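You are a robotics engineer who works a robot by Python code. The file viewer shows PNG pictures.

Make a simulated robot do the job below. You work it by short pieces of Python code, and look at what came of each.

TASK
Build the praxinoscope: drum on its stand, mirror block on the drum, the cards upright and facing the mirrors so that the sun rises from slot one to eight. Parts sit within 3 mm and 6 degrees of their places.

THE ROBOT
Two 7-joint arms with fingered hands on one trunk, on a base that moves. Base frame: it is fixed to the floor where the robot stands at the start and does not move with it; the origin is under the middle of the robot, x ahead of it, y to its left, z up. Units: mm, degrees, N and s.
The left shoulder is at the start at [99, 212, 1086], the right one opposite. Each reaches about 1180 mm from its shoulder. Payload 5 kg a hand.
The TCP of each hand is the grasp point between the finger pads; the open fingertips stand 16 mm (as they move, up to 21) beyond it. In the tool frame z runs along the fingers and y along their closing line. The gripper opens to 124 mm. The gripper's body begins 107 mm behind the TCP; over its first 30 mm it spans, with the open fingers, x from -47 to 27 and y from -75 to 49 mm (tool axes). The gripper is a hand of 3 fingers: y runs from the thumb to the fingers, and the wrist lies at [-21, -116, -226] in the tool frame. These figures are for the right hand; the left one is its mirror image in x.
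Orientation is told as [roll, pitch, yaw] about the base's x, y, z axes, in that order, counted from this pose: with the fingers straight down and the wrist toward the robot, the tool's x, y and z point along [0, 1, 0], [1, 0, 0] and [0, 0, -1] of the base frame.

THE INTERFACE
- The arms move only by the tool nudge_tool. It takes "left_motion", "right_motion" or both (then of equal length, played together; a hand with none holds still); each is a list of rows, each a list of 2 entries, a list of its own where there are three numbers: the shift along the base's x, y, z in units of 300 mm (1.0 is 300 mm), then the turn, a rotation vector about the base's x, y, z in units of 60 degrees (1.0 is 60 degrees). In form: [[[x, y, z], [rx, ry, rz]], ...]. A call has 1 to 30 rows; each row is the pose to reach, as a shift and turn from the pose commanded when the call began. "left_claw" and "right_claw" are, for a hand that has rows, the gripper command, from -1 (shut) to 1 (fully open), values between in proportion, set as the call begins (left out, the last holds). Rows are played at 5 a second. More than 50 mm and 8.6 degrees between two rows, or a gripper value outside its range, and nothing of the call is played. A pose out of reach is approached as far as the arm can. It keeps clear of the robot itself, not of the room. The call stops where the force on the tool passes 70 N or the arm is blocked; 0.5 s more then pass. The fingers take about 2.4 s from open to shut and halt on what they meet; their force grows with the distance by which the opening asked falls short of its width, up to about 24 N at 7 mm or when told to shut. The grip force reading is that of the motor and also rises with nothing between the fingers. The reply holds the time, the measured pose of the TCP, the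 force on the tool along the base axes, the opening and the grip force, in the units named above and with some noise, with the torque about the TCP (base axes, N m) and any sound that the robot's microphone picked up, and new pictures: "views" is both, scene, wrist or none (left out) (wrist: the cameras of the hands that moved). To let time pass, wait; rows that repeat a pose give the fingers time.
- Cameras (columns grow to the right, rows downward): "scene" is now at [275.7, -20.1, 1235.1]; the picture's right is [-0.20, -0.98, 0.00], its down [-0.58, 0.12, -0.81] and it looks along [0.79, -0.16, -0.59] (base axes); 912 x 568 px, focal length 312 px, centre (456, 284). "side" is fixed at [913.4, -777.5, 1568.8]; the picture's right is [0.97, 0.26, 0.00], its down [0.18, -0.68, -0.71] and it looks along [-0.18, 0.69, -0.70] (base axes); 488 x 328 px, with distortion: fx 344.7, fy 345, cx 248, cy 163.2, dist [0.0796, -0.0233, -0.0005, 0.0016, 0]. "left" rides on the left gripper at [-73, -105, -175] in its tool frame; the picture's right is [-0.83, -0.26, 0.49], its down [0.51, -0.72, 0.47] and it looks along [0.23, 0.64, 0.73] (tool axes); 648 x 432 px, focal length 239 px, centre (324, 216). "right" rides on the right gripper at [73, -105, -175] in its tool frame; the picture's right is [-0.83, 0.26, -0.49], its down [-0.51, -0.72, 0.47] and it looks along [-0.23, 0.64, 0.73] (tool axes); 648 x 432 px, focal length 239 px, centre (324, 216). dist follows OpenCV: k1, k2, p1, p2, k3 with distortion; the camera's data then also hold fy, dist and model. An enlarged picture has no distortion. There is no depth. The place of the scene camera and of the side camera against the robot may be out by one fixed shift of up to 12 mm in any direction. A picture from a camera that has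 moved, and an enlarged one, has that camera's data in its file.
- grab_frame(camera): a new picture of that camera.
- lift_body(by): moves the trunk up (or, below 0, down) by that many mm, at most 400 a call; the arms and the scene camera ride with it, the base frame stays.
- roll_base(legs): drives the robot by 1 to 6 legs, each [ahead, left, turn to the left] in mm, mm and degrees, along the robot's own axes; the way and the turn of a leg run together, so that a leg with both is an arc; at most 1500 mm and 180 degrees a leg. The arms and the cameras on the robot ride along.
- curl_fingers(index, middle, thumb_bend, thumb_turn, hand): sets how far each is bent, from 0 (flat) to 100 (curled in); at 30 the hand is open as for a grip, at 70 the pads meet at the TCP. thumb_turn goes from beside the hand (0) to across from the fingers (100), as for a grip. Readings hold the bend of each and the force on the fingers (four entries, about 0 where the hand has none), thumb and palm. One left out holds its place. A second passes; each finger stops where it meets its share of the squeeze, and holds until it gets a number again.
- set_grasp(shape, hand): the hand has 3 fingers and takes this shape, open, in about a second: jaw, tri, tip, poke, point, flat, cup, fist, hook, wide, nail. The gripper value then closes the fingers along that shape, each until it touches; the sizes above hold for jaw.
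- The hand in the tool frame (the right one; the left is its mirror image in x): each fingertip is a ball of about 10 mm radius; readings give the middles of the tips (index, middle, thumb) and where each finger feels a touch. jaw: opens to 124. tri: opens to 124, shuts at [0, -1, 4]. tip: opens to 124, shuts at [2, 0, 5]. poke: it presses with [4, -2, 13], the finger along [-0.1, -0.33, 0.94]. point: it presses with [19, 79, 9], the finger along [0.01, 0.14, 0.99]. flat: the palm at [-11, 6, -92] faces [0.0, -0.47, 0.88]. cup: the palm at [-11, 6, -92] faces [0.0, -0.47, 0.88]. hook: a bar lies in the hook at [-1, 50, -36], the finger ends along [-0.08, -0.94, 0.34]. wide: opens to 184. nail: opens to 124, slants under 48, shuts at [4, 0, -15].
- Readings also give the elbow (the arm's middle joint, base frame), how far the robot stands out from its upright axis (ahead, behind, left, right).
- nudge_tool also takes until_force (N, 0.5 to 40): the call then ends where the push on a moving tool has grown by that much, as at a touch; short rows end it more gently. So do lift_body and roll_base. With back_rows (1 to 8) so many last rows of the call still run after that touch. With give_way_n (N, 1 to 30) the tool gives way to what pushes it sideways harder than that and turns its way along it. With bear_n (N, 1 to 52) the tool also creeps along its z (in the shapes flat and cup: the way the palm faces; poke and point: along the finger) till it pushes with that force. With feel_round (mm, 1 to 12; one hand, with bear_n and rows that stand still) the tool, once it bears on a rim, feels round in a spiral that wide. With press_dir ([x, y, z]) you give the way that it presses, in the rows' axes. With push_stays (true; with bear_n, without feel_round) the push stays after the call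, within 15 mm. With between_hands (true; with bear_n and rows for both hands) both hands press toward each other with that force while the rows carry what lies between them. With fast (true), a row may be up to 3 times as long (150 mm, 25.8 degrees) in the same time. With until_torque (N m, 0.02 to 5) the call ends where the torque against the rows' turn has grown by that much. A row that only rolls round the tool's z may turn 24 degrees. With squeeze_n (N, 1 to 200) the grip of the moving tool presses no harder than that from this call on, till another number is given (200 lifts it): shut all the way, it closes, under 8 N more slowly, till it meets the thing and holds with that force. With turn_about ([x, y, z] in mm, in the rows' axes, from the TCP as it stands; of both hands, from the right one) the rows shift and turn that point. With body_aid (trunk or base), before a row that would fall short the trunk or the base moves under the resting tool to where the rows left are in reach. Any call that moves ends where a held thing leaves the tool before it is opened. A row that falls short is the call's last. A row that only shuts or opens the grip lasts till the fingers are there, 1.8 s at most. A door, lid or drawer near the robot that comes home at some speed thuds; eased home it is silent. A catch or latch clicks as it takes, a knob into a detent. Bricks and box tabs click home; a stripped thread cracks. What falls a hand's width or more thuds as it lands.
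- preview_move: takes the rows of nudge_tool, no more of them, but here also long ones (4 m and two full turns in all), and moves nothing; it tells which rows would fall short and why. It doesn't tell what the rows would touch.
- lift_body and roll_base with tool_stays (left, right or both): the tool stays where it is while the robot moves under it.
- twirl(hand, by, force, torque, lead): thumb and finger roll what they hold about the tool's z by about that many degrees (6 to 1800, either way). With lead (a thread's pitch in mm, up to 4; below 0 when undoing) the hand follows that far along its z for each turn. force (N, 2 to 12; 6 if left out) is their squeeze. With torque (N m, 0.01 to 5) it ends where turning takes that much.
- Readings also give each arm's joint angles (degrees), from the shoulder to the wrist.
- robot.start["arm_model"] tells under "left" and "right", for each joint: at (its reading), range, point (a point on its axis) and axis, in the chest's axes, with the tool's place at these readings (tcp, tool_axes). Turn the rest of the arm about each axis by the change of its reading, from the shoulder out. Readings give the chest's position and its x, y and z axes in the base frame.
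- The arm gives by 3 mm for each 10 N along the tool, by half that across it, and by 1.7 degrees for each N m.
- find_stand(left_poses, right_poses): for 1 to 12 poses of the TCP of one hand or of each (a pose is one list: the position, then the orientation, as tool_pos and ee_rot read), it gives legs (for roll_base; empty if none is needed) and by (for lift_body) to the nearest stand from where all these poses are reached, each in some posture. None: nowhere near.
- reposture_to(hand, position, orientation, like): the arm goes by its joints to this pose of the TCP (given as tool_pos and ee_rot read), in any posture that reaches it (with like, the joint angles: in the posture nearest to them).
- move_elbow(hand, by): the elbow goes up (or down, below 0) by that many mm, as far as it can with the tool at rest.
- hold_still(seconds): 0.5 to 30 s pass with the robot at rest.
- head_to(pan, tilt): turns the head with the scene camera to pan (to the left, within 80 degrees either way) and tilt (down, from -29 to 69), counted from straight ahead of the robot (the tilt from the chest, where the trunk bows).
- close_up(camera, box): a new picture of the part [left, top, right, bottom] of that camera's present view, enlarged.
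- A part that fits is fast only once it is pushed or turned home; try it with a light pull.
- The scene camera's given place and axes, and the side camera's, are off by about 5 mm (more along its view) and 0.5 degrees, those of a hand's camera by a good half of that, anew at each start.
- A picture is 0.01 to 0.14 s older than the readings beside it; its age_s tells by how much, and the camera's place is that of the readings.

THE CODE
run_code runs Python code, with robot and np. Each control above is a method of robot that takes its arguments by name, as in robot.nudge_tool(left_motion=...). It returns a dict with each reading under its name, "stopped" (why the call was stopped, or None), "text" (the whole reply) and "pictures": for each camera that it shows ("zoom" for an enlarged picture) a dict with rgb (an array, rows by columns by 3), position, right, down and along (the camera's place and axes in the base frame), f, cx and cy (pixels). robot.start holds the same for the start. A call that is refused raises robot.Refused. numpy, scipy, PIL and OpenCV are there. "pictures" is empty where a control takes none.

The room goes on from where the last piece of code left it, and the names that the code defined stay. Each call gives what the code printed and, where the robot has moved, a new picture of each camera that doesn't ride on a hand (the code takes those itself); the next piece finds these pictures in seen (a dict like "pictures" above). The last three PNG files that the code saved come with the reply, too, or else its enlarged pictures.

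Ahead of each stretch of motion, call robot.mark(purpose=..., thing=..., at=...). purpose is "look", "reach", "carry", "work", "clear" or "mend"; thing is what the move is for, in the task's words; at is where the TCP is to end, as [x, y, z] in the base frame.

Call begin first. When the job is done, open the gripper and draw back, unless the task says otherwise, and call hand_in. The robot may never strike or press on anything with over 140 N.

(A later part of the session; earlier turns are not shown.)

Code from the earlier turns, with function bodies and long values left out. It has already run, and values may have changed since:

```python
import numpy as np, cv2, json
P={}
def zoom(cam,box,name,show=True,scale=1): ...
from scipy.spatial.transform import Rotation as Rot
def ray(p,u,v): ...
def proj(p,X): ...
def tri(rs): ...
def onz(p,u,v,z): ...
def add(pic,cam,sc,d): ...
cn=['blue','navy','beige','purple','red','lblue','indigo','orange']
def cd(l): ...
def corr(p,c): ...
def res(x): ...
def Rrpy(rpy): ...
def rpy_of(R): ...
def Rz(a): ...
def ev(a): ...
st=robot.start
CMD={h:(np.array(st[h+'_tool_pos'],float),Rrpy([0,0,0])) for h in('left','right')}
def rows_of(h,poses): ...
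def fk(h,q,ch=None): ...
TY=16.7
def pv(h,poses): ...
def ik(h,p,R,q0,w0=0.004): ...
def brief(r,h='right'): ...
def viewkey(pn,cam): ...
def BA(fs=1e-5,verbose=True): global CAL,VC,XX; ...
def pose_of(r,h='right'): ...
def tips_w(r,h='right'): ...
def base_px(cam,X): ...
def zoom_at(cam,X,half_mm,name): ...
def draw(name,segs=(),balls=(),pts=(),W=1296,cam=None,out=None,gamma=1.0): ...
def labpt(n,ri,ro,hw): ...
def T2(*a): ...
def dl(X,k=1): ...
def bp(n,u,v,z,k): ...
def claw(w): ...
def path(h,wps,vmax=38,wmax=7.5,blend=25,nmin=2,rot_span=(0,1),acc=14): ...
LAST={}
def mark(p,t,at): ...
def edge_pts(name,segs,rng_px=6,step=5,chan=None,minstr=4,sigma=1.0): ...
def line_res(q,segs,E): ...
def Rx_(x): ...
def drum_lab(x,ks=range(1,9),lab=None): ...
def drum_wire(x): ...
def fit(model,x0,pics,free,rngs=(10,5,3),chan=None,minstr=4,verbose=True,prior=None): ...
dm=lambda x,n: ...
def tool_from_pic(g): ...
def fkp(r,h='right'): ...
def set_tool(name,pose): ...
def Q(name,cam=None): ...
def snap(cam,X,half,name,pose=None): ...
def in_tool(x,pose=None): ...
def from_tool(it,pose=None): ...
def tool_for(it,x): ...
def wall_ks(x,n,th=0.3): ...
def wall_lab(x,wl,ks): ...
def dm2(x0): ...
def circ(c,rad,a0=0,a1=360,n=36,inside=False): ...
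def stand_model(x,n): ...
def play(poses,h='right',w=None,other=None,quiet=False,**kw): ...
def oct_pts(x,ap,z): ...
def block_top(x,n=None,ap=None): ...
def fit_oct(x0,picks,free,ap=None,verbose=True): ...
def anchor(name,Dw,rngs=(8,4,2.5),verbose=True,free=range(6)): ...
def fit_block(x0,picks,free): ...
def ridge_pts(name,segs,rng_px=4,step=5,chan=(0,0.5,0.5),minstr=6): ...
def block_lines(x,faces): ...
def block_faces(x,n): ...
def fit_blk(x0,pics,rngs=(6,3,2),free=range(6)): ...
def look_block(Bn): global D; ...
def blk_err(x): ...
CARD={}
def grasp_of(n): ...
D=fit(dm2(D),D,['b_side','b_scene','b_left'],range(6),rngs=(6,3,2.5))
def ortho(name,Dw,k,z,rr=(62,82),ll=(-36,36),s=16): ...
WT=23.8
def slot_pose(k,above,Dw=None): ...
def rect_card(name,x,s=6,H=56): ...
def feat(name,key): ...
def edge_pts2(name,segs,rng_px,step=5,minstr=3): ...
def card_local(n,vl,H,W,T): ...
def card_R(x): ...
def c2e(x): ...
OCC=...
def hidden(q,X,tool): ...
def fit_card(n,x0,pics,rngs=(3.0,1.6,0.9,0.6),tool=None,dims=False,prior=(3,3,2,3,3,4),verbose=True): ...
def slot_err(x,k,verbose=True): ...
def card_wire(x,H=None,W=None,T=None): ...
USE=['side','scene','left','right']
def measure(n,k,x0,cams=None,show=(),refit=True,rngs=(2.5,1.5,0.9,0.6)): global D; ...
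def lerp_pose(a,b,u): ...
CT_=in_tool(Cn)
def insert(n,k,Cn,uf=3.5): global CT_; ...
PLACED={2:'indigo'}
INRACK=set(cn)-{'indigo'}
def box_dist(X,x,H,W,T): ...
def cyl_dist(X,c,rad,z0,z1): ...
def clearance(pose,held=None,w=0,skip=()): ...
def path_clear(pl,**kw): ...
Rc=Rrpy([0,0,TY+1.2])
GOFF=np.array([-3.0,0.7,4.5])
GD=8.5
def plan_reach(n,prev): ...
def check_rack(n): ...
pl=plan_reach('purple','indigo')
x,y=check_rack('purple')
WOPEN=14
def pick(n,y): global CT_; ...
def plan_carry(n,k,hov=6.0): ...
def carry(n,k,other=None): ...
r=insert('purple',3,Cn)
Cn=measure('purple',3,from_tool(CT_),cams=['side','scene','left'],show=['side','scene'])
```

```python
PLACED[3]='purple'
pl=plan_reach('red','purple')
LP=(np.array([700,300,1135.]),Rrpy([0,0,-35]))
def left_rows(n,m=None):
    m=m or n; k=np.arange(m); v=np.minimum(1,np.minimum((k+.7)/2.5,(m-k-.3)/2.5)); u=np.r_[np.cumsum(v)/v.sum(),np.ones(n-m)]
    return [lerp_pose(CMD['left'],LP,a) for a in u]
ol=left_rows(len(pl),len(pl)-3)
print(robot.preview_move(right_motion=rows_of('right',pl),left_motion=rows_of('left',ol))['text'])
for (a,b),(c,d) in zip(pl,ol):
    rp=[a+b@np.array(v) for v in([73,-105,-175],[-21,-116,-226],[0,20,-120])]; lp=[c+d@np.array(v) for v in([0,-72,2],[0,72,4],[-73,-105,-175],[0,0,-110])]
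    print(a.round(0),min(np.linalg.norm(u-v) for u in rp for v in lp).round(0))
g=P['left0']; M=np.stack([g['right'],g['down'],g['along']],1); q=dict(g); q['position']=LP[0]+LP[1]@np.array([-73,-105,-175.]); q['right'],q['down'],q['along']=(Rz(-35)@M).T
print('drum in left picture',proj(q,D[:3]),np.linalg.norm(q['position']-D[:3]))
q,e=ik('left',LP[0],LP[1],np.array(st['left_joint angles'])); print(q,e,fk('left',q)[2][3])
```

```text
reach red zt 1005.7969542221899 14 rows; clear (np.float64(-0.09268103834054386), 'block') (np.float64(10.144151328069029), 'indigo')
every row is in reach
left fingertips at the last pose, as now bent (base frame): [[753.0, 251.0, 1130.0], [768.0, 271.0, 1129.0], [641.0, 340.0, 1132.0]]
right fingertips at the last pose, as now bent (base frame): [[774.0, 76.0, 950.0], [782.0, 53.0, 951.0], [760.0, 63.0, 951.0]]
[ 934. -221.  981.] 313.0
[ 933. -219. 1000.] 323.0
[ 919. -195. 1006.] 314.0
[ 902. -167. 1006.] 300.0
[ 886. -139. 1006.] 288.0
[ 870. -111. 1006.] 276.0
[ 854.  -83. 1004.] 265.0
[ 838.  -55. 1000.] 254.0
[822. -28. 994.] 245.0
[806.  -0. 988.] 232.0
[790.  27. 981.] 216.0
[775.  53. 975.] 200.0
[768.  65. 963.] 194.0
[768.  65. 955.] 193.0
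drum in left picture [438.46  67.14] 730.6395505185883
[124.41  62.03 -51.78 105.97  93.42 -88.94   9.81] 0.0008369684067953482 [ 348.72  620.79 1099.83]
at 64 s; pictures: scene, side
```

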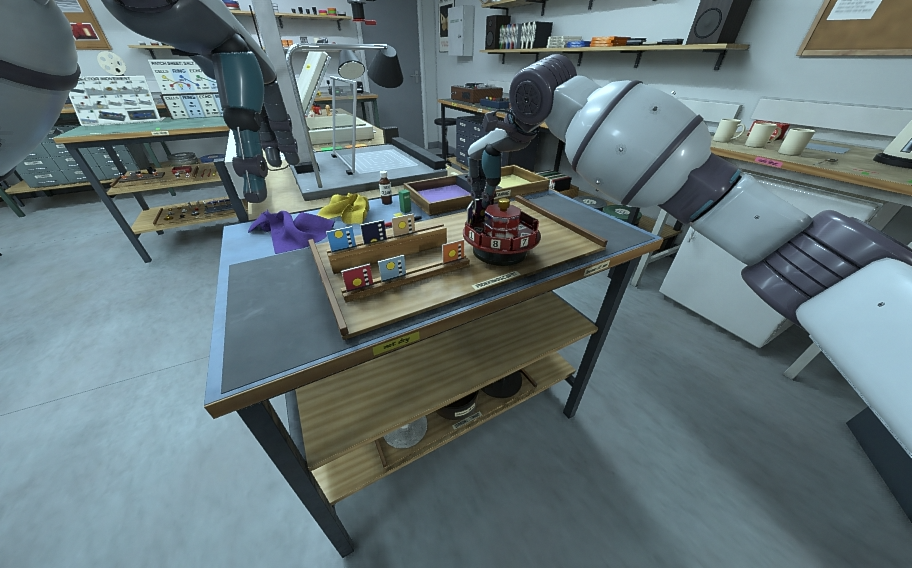

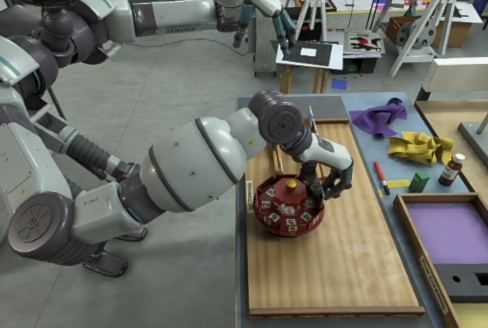

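```python
LP=(np.array([700,285,1135.]),Rrpy([0,0,-30]))
ol=left_rows(len(pl),len(pl)-3)
mark('clear','card in slot 3',CMD['right'][0]+[0,0,30])
r=play([CMD['right']],w=WOPEN,quiet=True)
mark('reach','card for slot 4',grasp_of('red'))
r=play(pl,other=ol); print(r['left_tool_pos'],r['left_ee_rot'])
x,y=check_rack('red')
_Q=Q
def Q(name,cam=None):
    q=_Q(name,cam); fx=P[name].get('fix')
    if fx is not None:
        Rc_,t=fx; q=dict(q); q['position']=Rc_@q['position']+t
        for k in('right','down','along'): q[k]=Rc_@q[k]
    return q
```

```text
t 68.8 stop None pos [767.4, 64.0, 955.8] rot [-0.1, -0.2, 17.5] F [-0.9, 0.9, -0.3] T [0.01, 0.01, 0.0] w 14.1 g 0.1
  tips [[8.6, 15.7, 5.2], [-15.0, 16.7, 4.8], [0.9, -17.5, 4.3]] ff [0.0, 0.0, 0.1, 0.1, 0.1, 0.0] q [117.1, 25.5, -66.9, 105.6, 55.3, -90.1, 54.3] chest [83.3, -0.7, 1095.3]
  fk [768.33  63.81 953.81] cmd [767.69  65.15 954.66]
[701.0, 283.8, 1134.7] [0.2, 0.0, -30.1]
card [769.57  62.48 931.39   0.01  -0.12  16.99] dims  {'c_scene': (101, 0.27), 'c_side': (52, 0.4)}
card [769.62  63.89 931.39   0.01   0.51  17.  ] dims  {'c_right': (81, 1.0)}
moved in rack [ 0.28 -0.11 -0.27]  seen from the hand [ 0.45  1.33 -0.  ]
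at 69 s; pictures: scene, side, c_right.png
```

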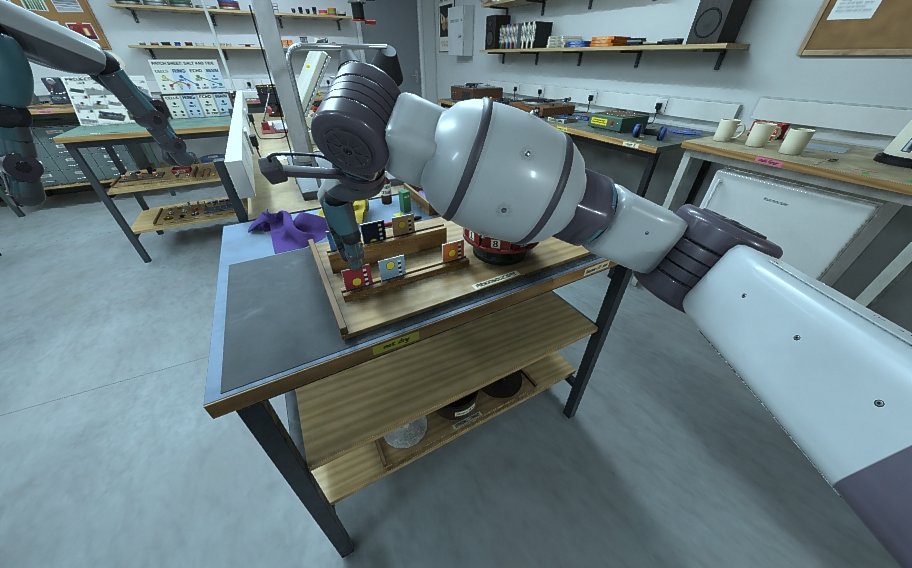

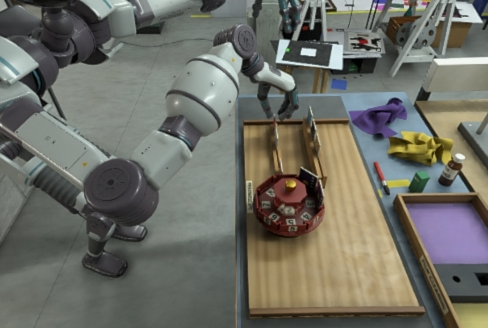

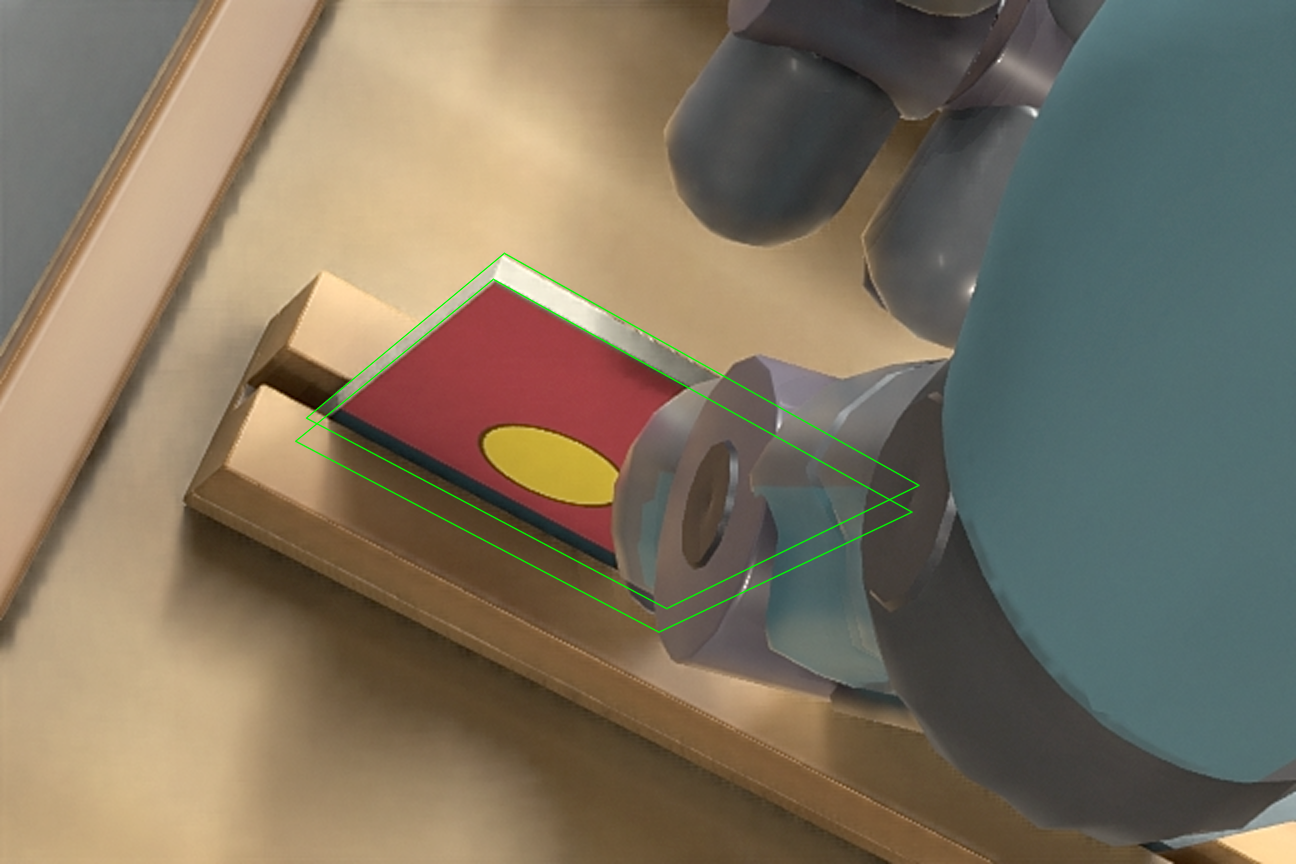

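```python
def anchor_fixed(name,others=()):
    x=fit(dm2(D),D,[name],[0,1],rngs=(9,5,2.5),prior=[5,5])
    fx=(np.eye(3),D[:3]-x[:3])
    for n in (name,)+tuple(others): P[n]['fix']=fx
    return fx
def measure(n,k,x0,cams=None,show=(),rngs=(3.0,1.8,1,0.6)):
    global D
    cams=cams or USE
    for cam in('side','scene'): snap(cam,D[:3]+[0,0,15],80 if cam!='scene' else 60,'d_'+cam)
    d0=D.copy(); d0[3:5]=0.1
    D=fit(dm2(D),d0,['d_side','d_scene'],[0,1,3,4,5],rngs=(5,3,2.5),prior=[1,1,.3,.3,3])
    tl=CMD['right']
    if 'right' in cams:
        snap('right',D[:3]+40*ev(D[5]-(k-1)*45),90,'d_right'); tl=anchor('d_right',D); print('true tool',tl[0],rpy_of(tl[1]))
    for cam in cams: snap(cam,x0[:3]-[0,0,32],42 if cam!='right' else 55,'c_'+cam,pose=tl)
    if 'left' in cams:
        snap('left',D[:3]+[0,0,15],80,'d_left'); anchor_fixed('d_left',['c_left'])
    x=fit_card(n,x0,['c_'+c for c in cams],tool=tl,rngs=rngs); slot_err(x,k)
    for cam in show: draw('c_'+cam,card_wire(x),gamma=0.8)
    LAST['tl']=tl
    return x
def pick(n,y):
    global CT_
    G=y[:3]*[1,1,0]+[0,0,CARD[n][2]-GD]-Rc@GOFF
    r=play(path('right',[G,Rc],vmax=10,acc=5),quiet=True)
    assert not r['stopped'],r['stopped']
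    r=play([CMD['right']],w=0,squeeze_n=14)
    c=np.r_[G+Rc@(GOFF+[0,.4,0])+[0,0,GD+1.2],0,2.0,TY+0.7]; CT_=in_tool(c); INRACK.discard(n)
    assert r['right_finger forces'][4]>3
    return r
r=pick('red',y)
r=carry('red',4)
Cn=measure('red',4,from_tool(CT_),show=['side','scene','left'])
```

```text
t 71.0 stop None pos [768.3, 66.1, 927.4] rot [-0.1, -0.2, 17.5] F [-0.7, 0.7, 0.1] T [0.02, 0.02, -0.03] w 0.0 g 14.4
  tips [[8.9, 8.1, 4.9], [-16.5, 9.0, 4.7], [-0.8, -11.7, 2.8]] ff [6.5, 1.6, 0.0, 0.0, 8.1, 0.1] q [115.0, 25.7, -67.8, 106.1, 53.1, -88.8, 54.7] chest [83.5, -0.6, 1095.3]
  ! right_touch: [[8.8, 0.6, 4.6], [-16.5, 1.5, 4.0], [0.9, -1.3, 3.3]]
  fk [768.97  65.55 926.41] cmd [768.03  66.53 927.66]
carry red zt 1042.742021294017 out 28 20 rows; clear (np.float64(4.5), 'drum')
every row is in reach
t 75.5 stop None pos [930.9, -276.0, 1004.5] rot [0.0, -2.3, -27.5] F [-1.5, -0.6, 0.3] T [0.0, 0.0, 0.03] w 0.0 g 13.7
  tips [[8.6, 6.8, 4.9], [-15.9, 8.9, 5.1], [-0.1, -10.5, 3.7]] ff [8.9, 4.2, 0.0, 0.0, 13.1, 0.0] q [120.9, 39.8, -64.5, 85.2, 46.9, -95.2, 61.7] chest [82.0, 0.3, 1096.7]
  ! right_touch: [[8.8, 1.1, 4.5], [-16.4, 1.9, 4.2], [0.0, -2.1, 4.5]]
  fk [ 930.93 -274.43 1002.64] cmd [ 931.48 -275.27 1003.74]
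fit [ 867.04 -244.52  923.18    0.18    0.12  107.1 ] {'d_side': (177, 0.26), 'd_scene': (181, 0.17)}
fit [ 865.9  -243.73  925.76    2.18    0.41  106.96] {'d_right': (155, 0.12)}
true tool [ 930.19 -277.06 1002.74] [  1.58  -3.23 -27.37]
fit [ 866.29 -244.18  923.18    0.18    0.12  107.1 ] {'d_left': (253, 0.32)}
card [ 931.2  -279.31 1009.     -0.22    1.03  -24.64] dims  {'c_side': (38, 0.22), 'c_scene': (73, 0.27), 'c_left': (103, 0.29), 'c_right': (32, 0.85)}
slot 4: bottom (radial,lateral,height) [-0.01 -1.   29.84] corners radial -1.42 1.41 top [ 0.98 -0.73 85.83] roll,lean,yaw [-0.22  1.03  3.26]
at 76 s; pictures: scene, side, c_side.png, c_scene.png, c_left.png
```

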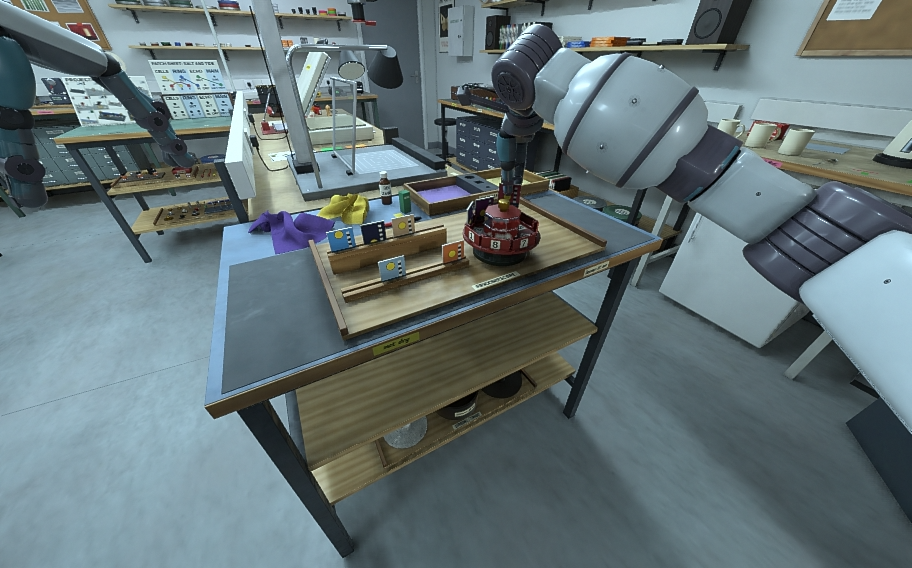

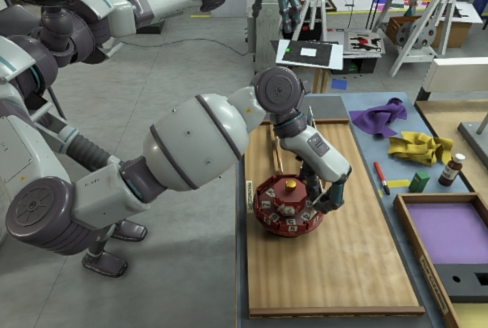

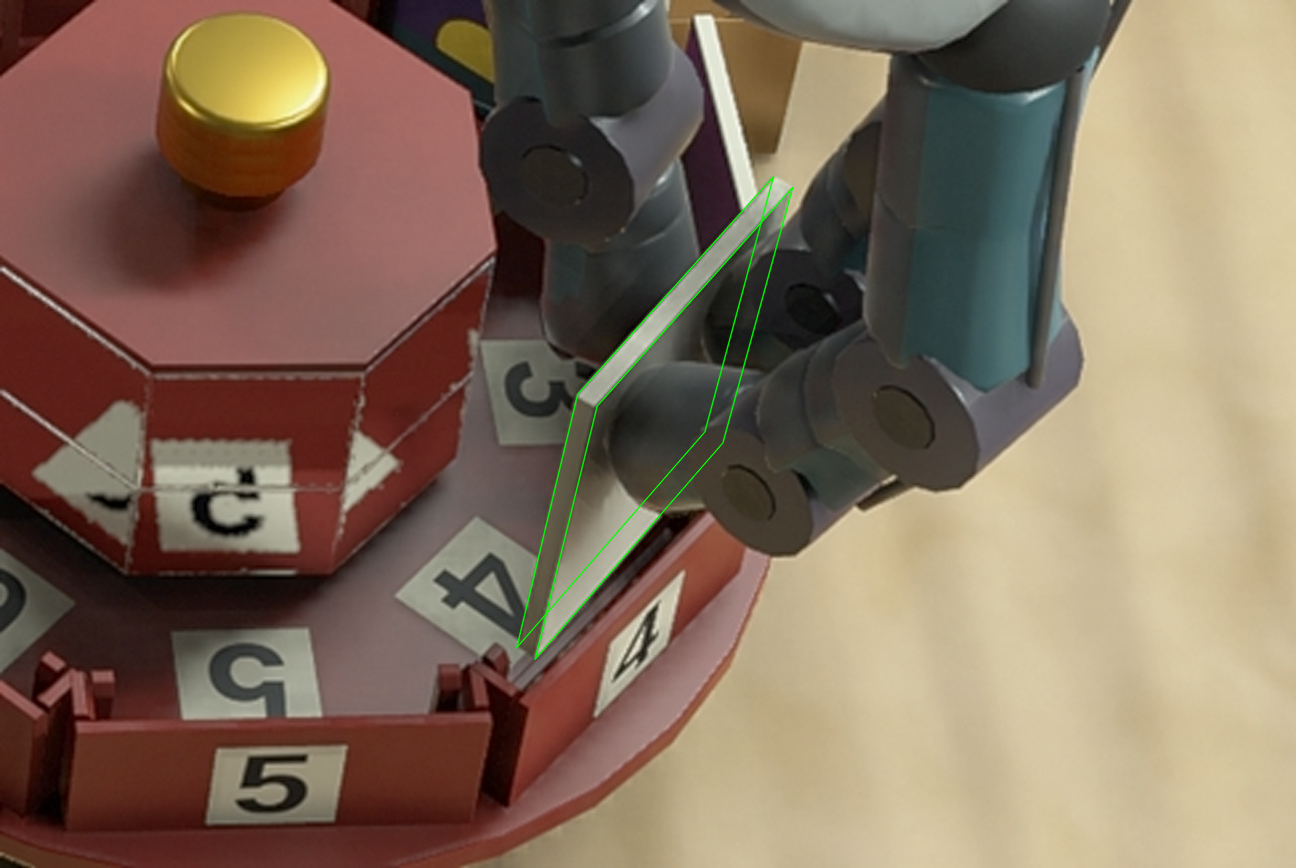

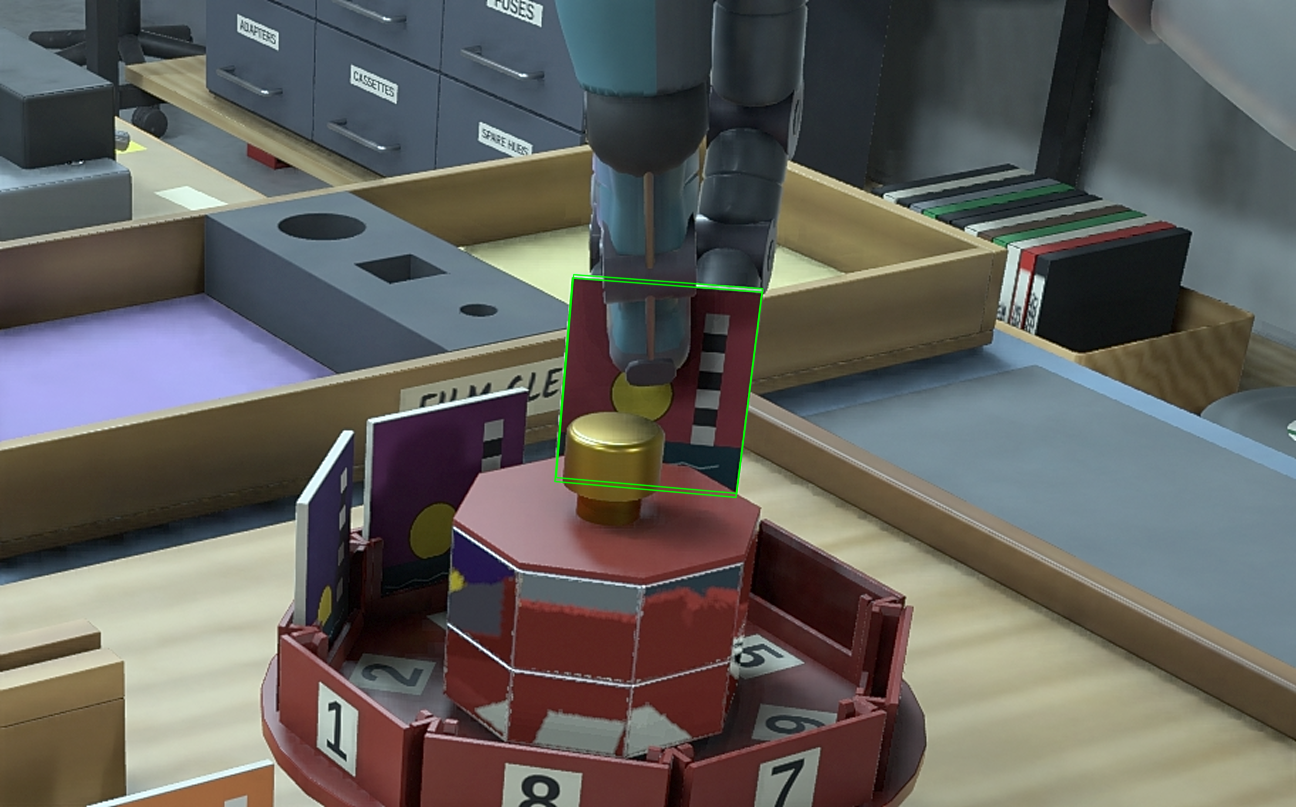

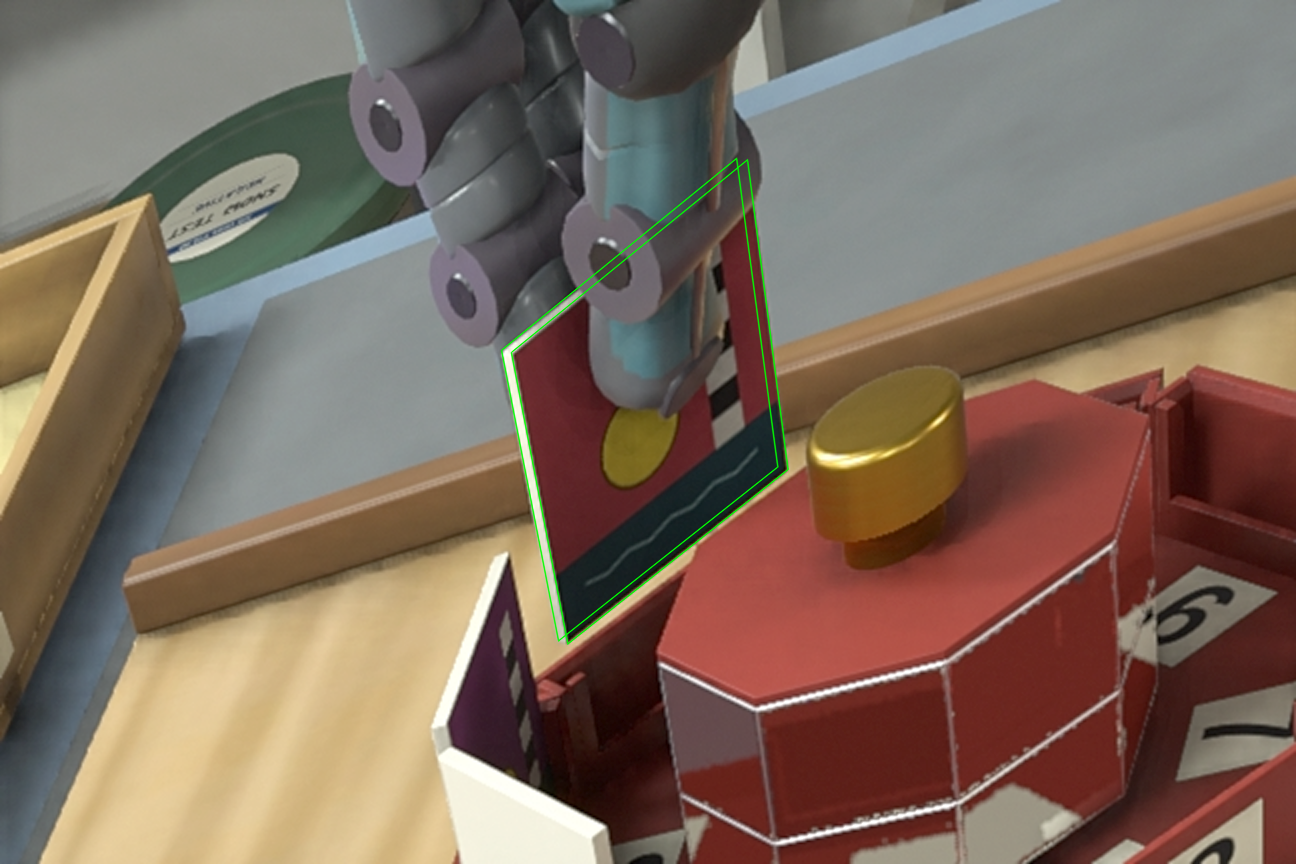

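```python
USE=['side','scene','left']
C2=fit_card('red',Cn,['c_side','c_scene','c_left'],tool=CMD['right'],rngs=(1.5,.9,.6)); e,a=slot_err(C2,4)
def insert(n,k,Cn,uf=3.5):
    global CT_
    CT_=in_tool(Cn); h0=slot_err(Cn,k,False)[0][2]
    hs=[max(h0-0.6,WT+1.2),WT-0.5,WT-4,15.5,11,6.5,3,0.7,-0.3]
    if h0>WT+4.5: hs=[WT+3.4,WT+1.4]+hs[1:]
    return play([tool_for(CT_,slot_pose(k,h)) for h in hs],until_force=uf)
if np.abs(C2-Cn).max()<1.0:
    r=insert('red',4,C2)
    Cn=measure('red',4,from_tool(CT_),show=['side','left'])
```

```text
card [ 931.19 -279.36 1009.02   -0.16    0.91  -24.8 ] dims  {'c_side': (37, 0.12), 'c_scene': (74, 0.25), 'c_left': (109, 0.19)}
slot 4: bottom (radial,lateral,height) [ 0.12 -0.98 29.85] corners radial -1.22 1.45 top [ 1.   -0.77 85.84] roll,lean,yaw [-0.16  0.91  3.1 ]
t 77.9 stop None pos [932.0, -273.7, 973.4] rot [0.1, -2.8, -30.6] F [0.2, -0.1, 0.2] T [0.01, 0.0, 0.04] w 0.0 g 14.0
  tips [[8.6, 6.8, 4.9], [-15.8, 8.5, 4.2], [-0.1, -10.5, 3.7]] ff [9.1, 4.6, 0.0, 0.0, 13.7, 0.1] q [119.6, 40.0, -66.1, 86.2, 45.1, -95.1, 66.2] chest [81.3, -0.7, 1096.1]
  ! right_touch: [[9.3, -0.2, 5.0], [-16.0, 1.9, 3.5], [-0.2, -1.6, 4.2]]
  fk [ 930.08 -274.94  974.46] cmd [ 931.27 -274.17  973.59]
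fit [ 867.02 -244.52  923.18    0.17    0.12  107.17] {'d_side': (165, 0.27), 'd_scene': (178, 0.17)}
fit [ 866.27 -244.23  923.18    0.17    0.12  107.17] {'d_left': (250, 0.3)}
card [ 931.51 -277.75  978.68   -0.89   -0.23  -27.9 ] dims  {'c_side': (24, 0.17), 'c_scene': (32, 0.21), 'c_left': (50, 0.16)}
slot 4: bottom (radial,lateral,height) [ 0.77 -0.16 -0.49] corners radial 0.8 0.74 top [ 0.54  0.71 55.5 ] roll,lean,yaw [-0.89 -0.23 -0.08]
at 78 s; pictures: scene, side, c_side.png, c_left.png
```

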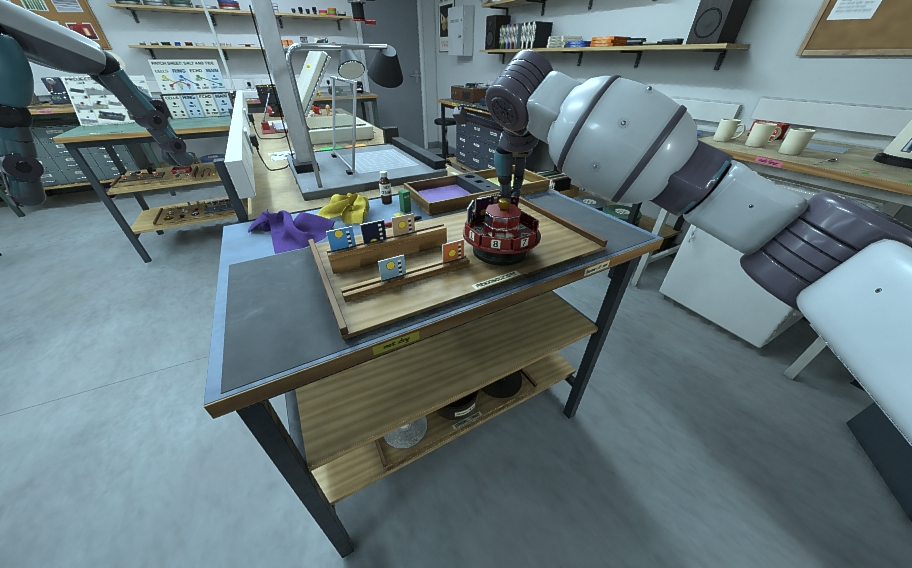

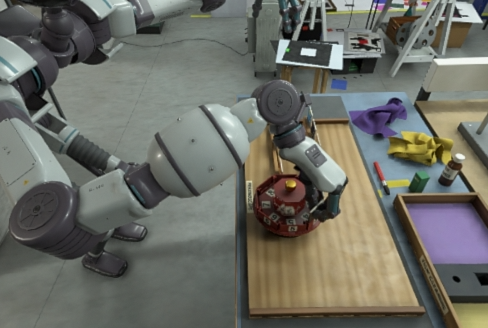

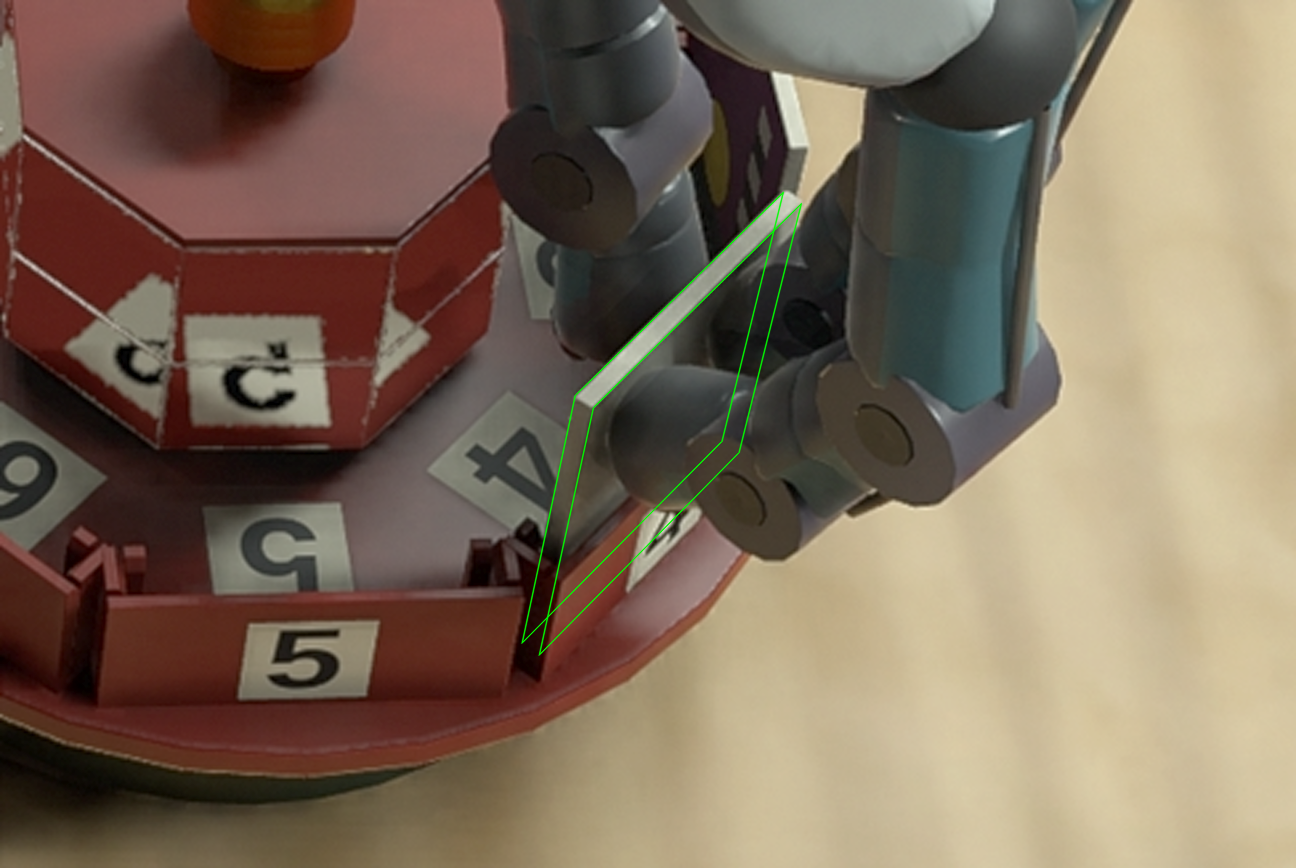

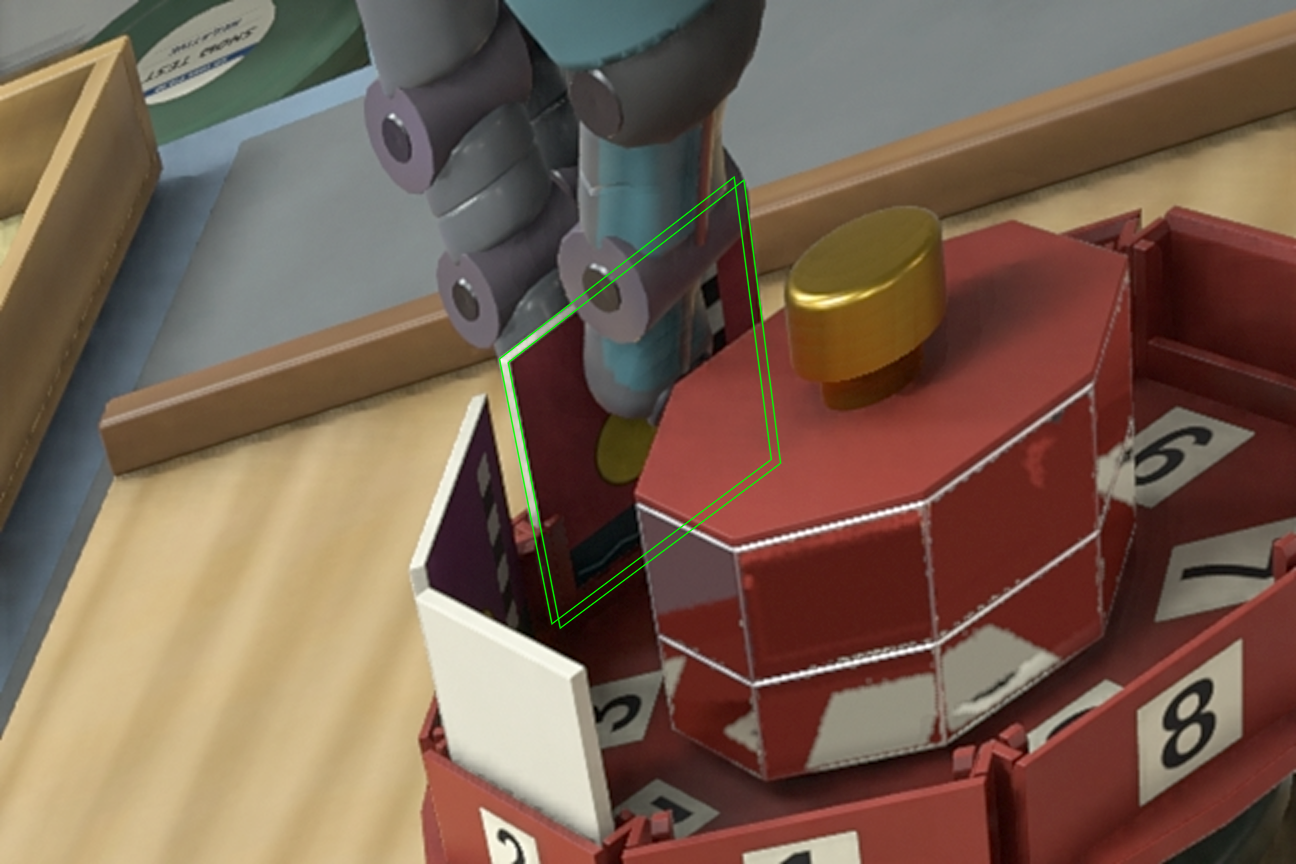

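```python
PLACED[4]='red'
def swing(deg,dr=0.0,off=(0.9,-1.5),lift=1.0):
    p0,R0_=CMD['right']; c=np.r_[D[:2]-np.array(off),p0[2]]; v=p0-c
    for n in range(4,31):
        k=np.arange(n); w=np.minimum(1,np.minimum((k+.5)/3.2,(n-k-.4)/3.2)); u=np.cumsum(w)/w.sum()
        if np.diff(np.r_[0,u]).max()*abs(deg)<=7.6: break
    pl=[(c+Rz(deg*a)@v*(1+dr*min(1,(i+1)/2)/np.linalg.norm(v))+[0,0,lift*min(1,(i+1)/2)],Rz(deg*a)@R0_) for i,a in enumerate(u)]
    t=robot.preview_move(right_motion=rows_of('right',pl))['text']; print(len(pl),t.split('\n')[0]); assert 'every row' in t
    mark('work','drum',pl[-1][0])
    return play(pl)
r=swing(135,dr=-0.5)
D[5]+=135
for cam in('side','scene','left'): snap(cam,D[:3]+[0,0,20],80 if cam!='scene' else 60,'d_'+cam)
D=fit(dm2(D),D,['d_side','d_scene'],range(6),rngs=(10,5,3,2.5))
for cam in('side','scene','left'): draw('d_'+cam,drum_wire(D),gamma=0.8)
```

```text
21 every row is in reach
t 82.4 stop None pos [843.3, -174.7, 974.5] rot [-0.1, -3.1, 104.3] F [0.3, 0.6, 0.1] T [0.0, 0.03, -0.01] w 0.0 g 13.2
  tips [[8.6, 6.8, 4.9], [-15.8, 8.5, 4.2], [-0.2, -9.6, 3.0]] ff [9.9, 4.5, 0.0, 0.0, 13.8, 0.0] q [116.0, 33.0, -54.0, 66.8, 108.3, -100.4, -65.7] chest [83.3, -0.2, 1094.9]
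  ! right_touch: [[8.1, 0.0, 5.7], [-15.1, 1.9, 4.4], [0.4, -1.6, 4.2]]
  fk [ 843.56 -176.47  974.6 ] cmd [ 842.25 -175.4   974.59]
fit [ 866.9  -245.32  923.52    0.32   -0.27  240.75] {'d_side': (189, 0.16), 'd_scene': (133, 0.16)}
at 82 s; pictures: scene, side, d_side.png, d_scene.png, d_left.png
```

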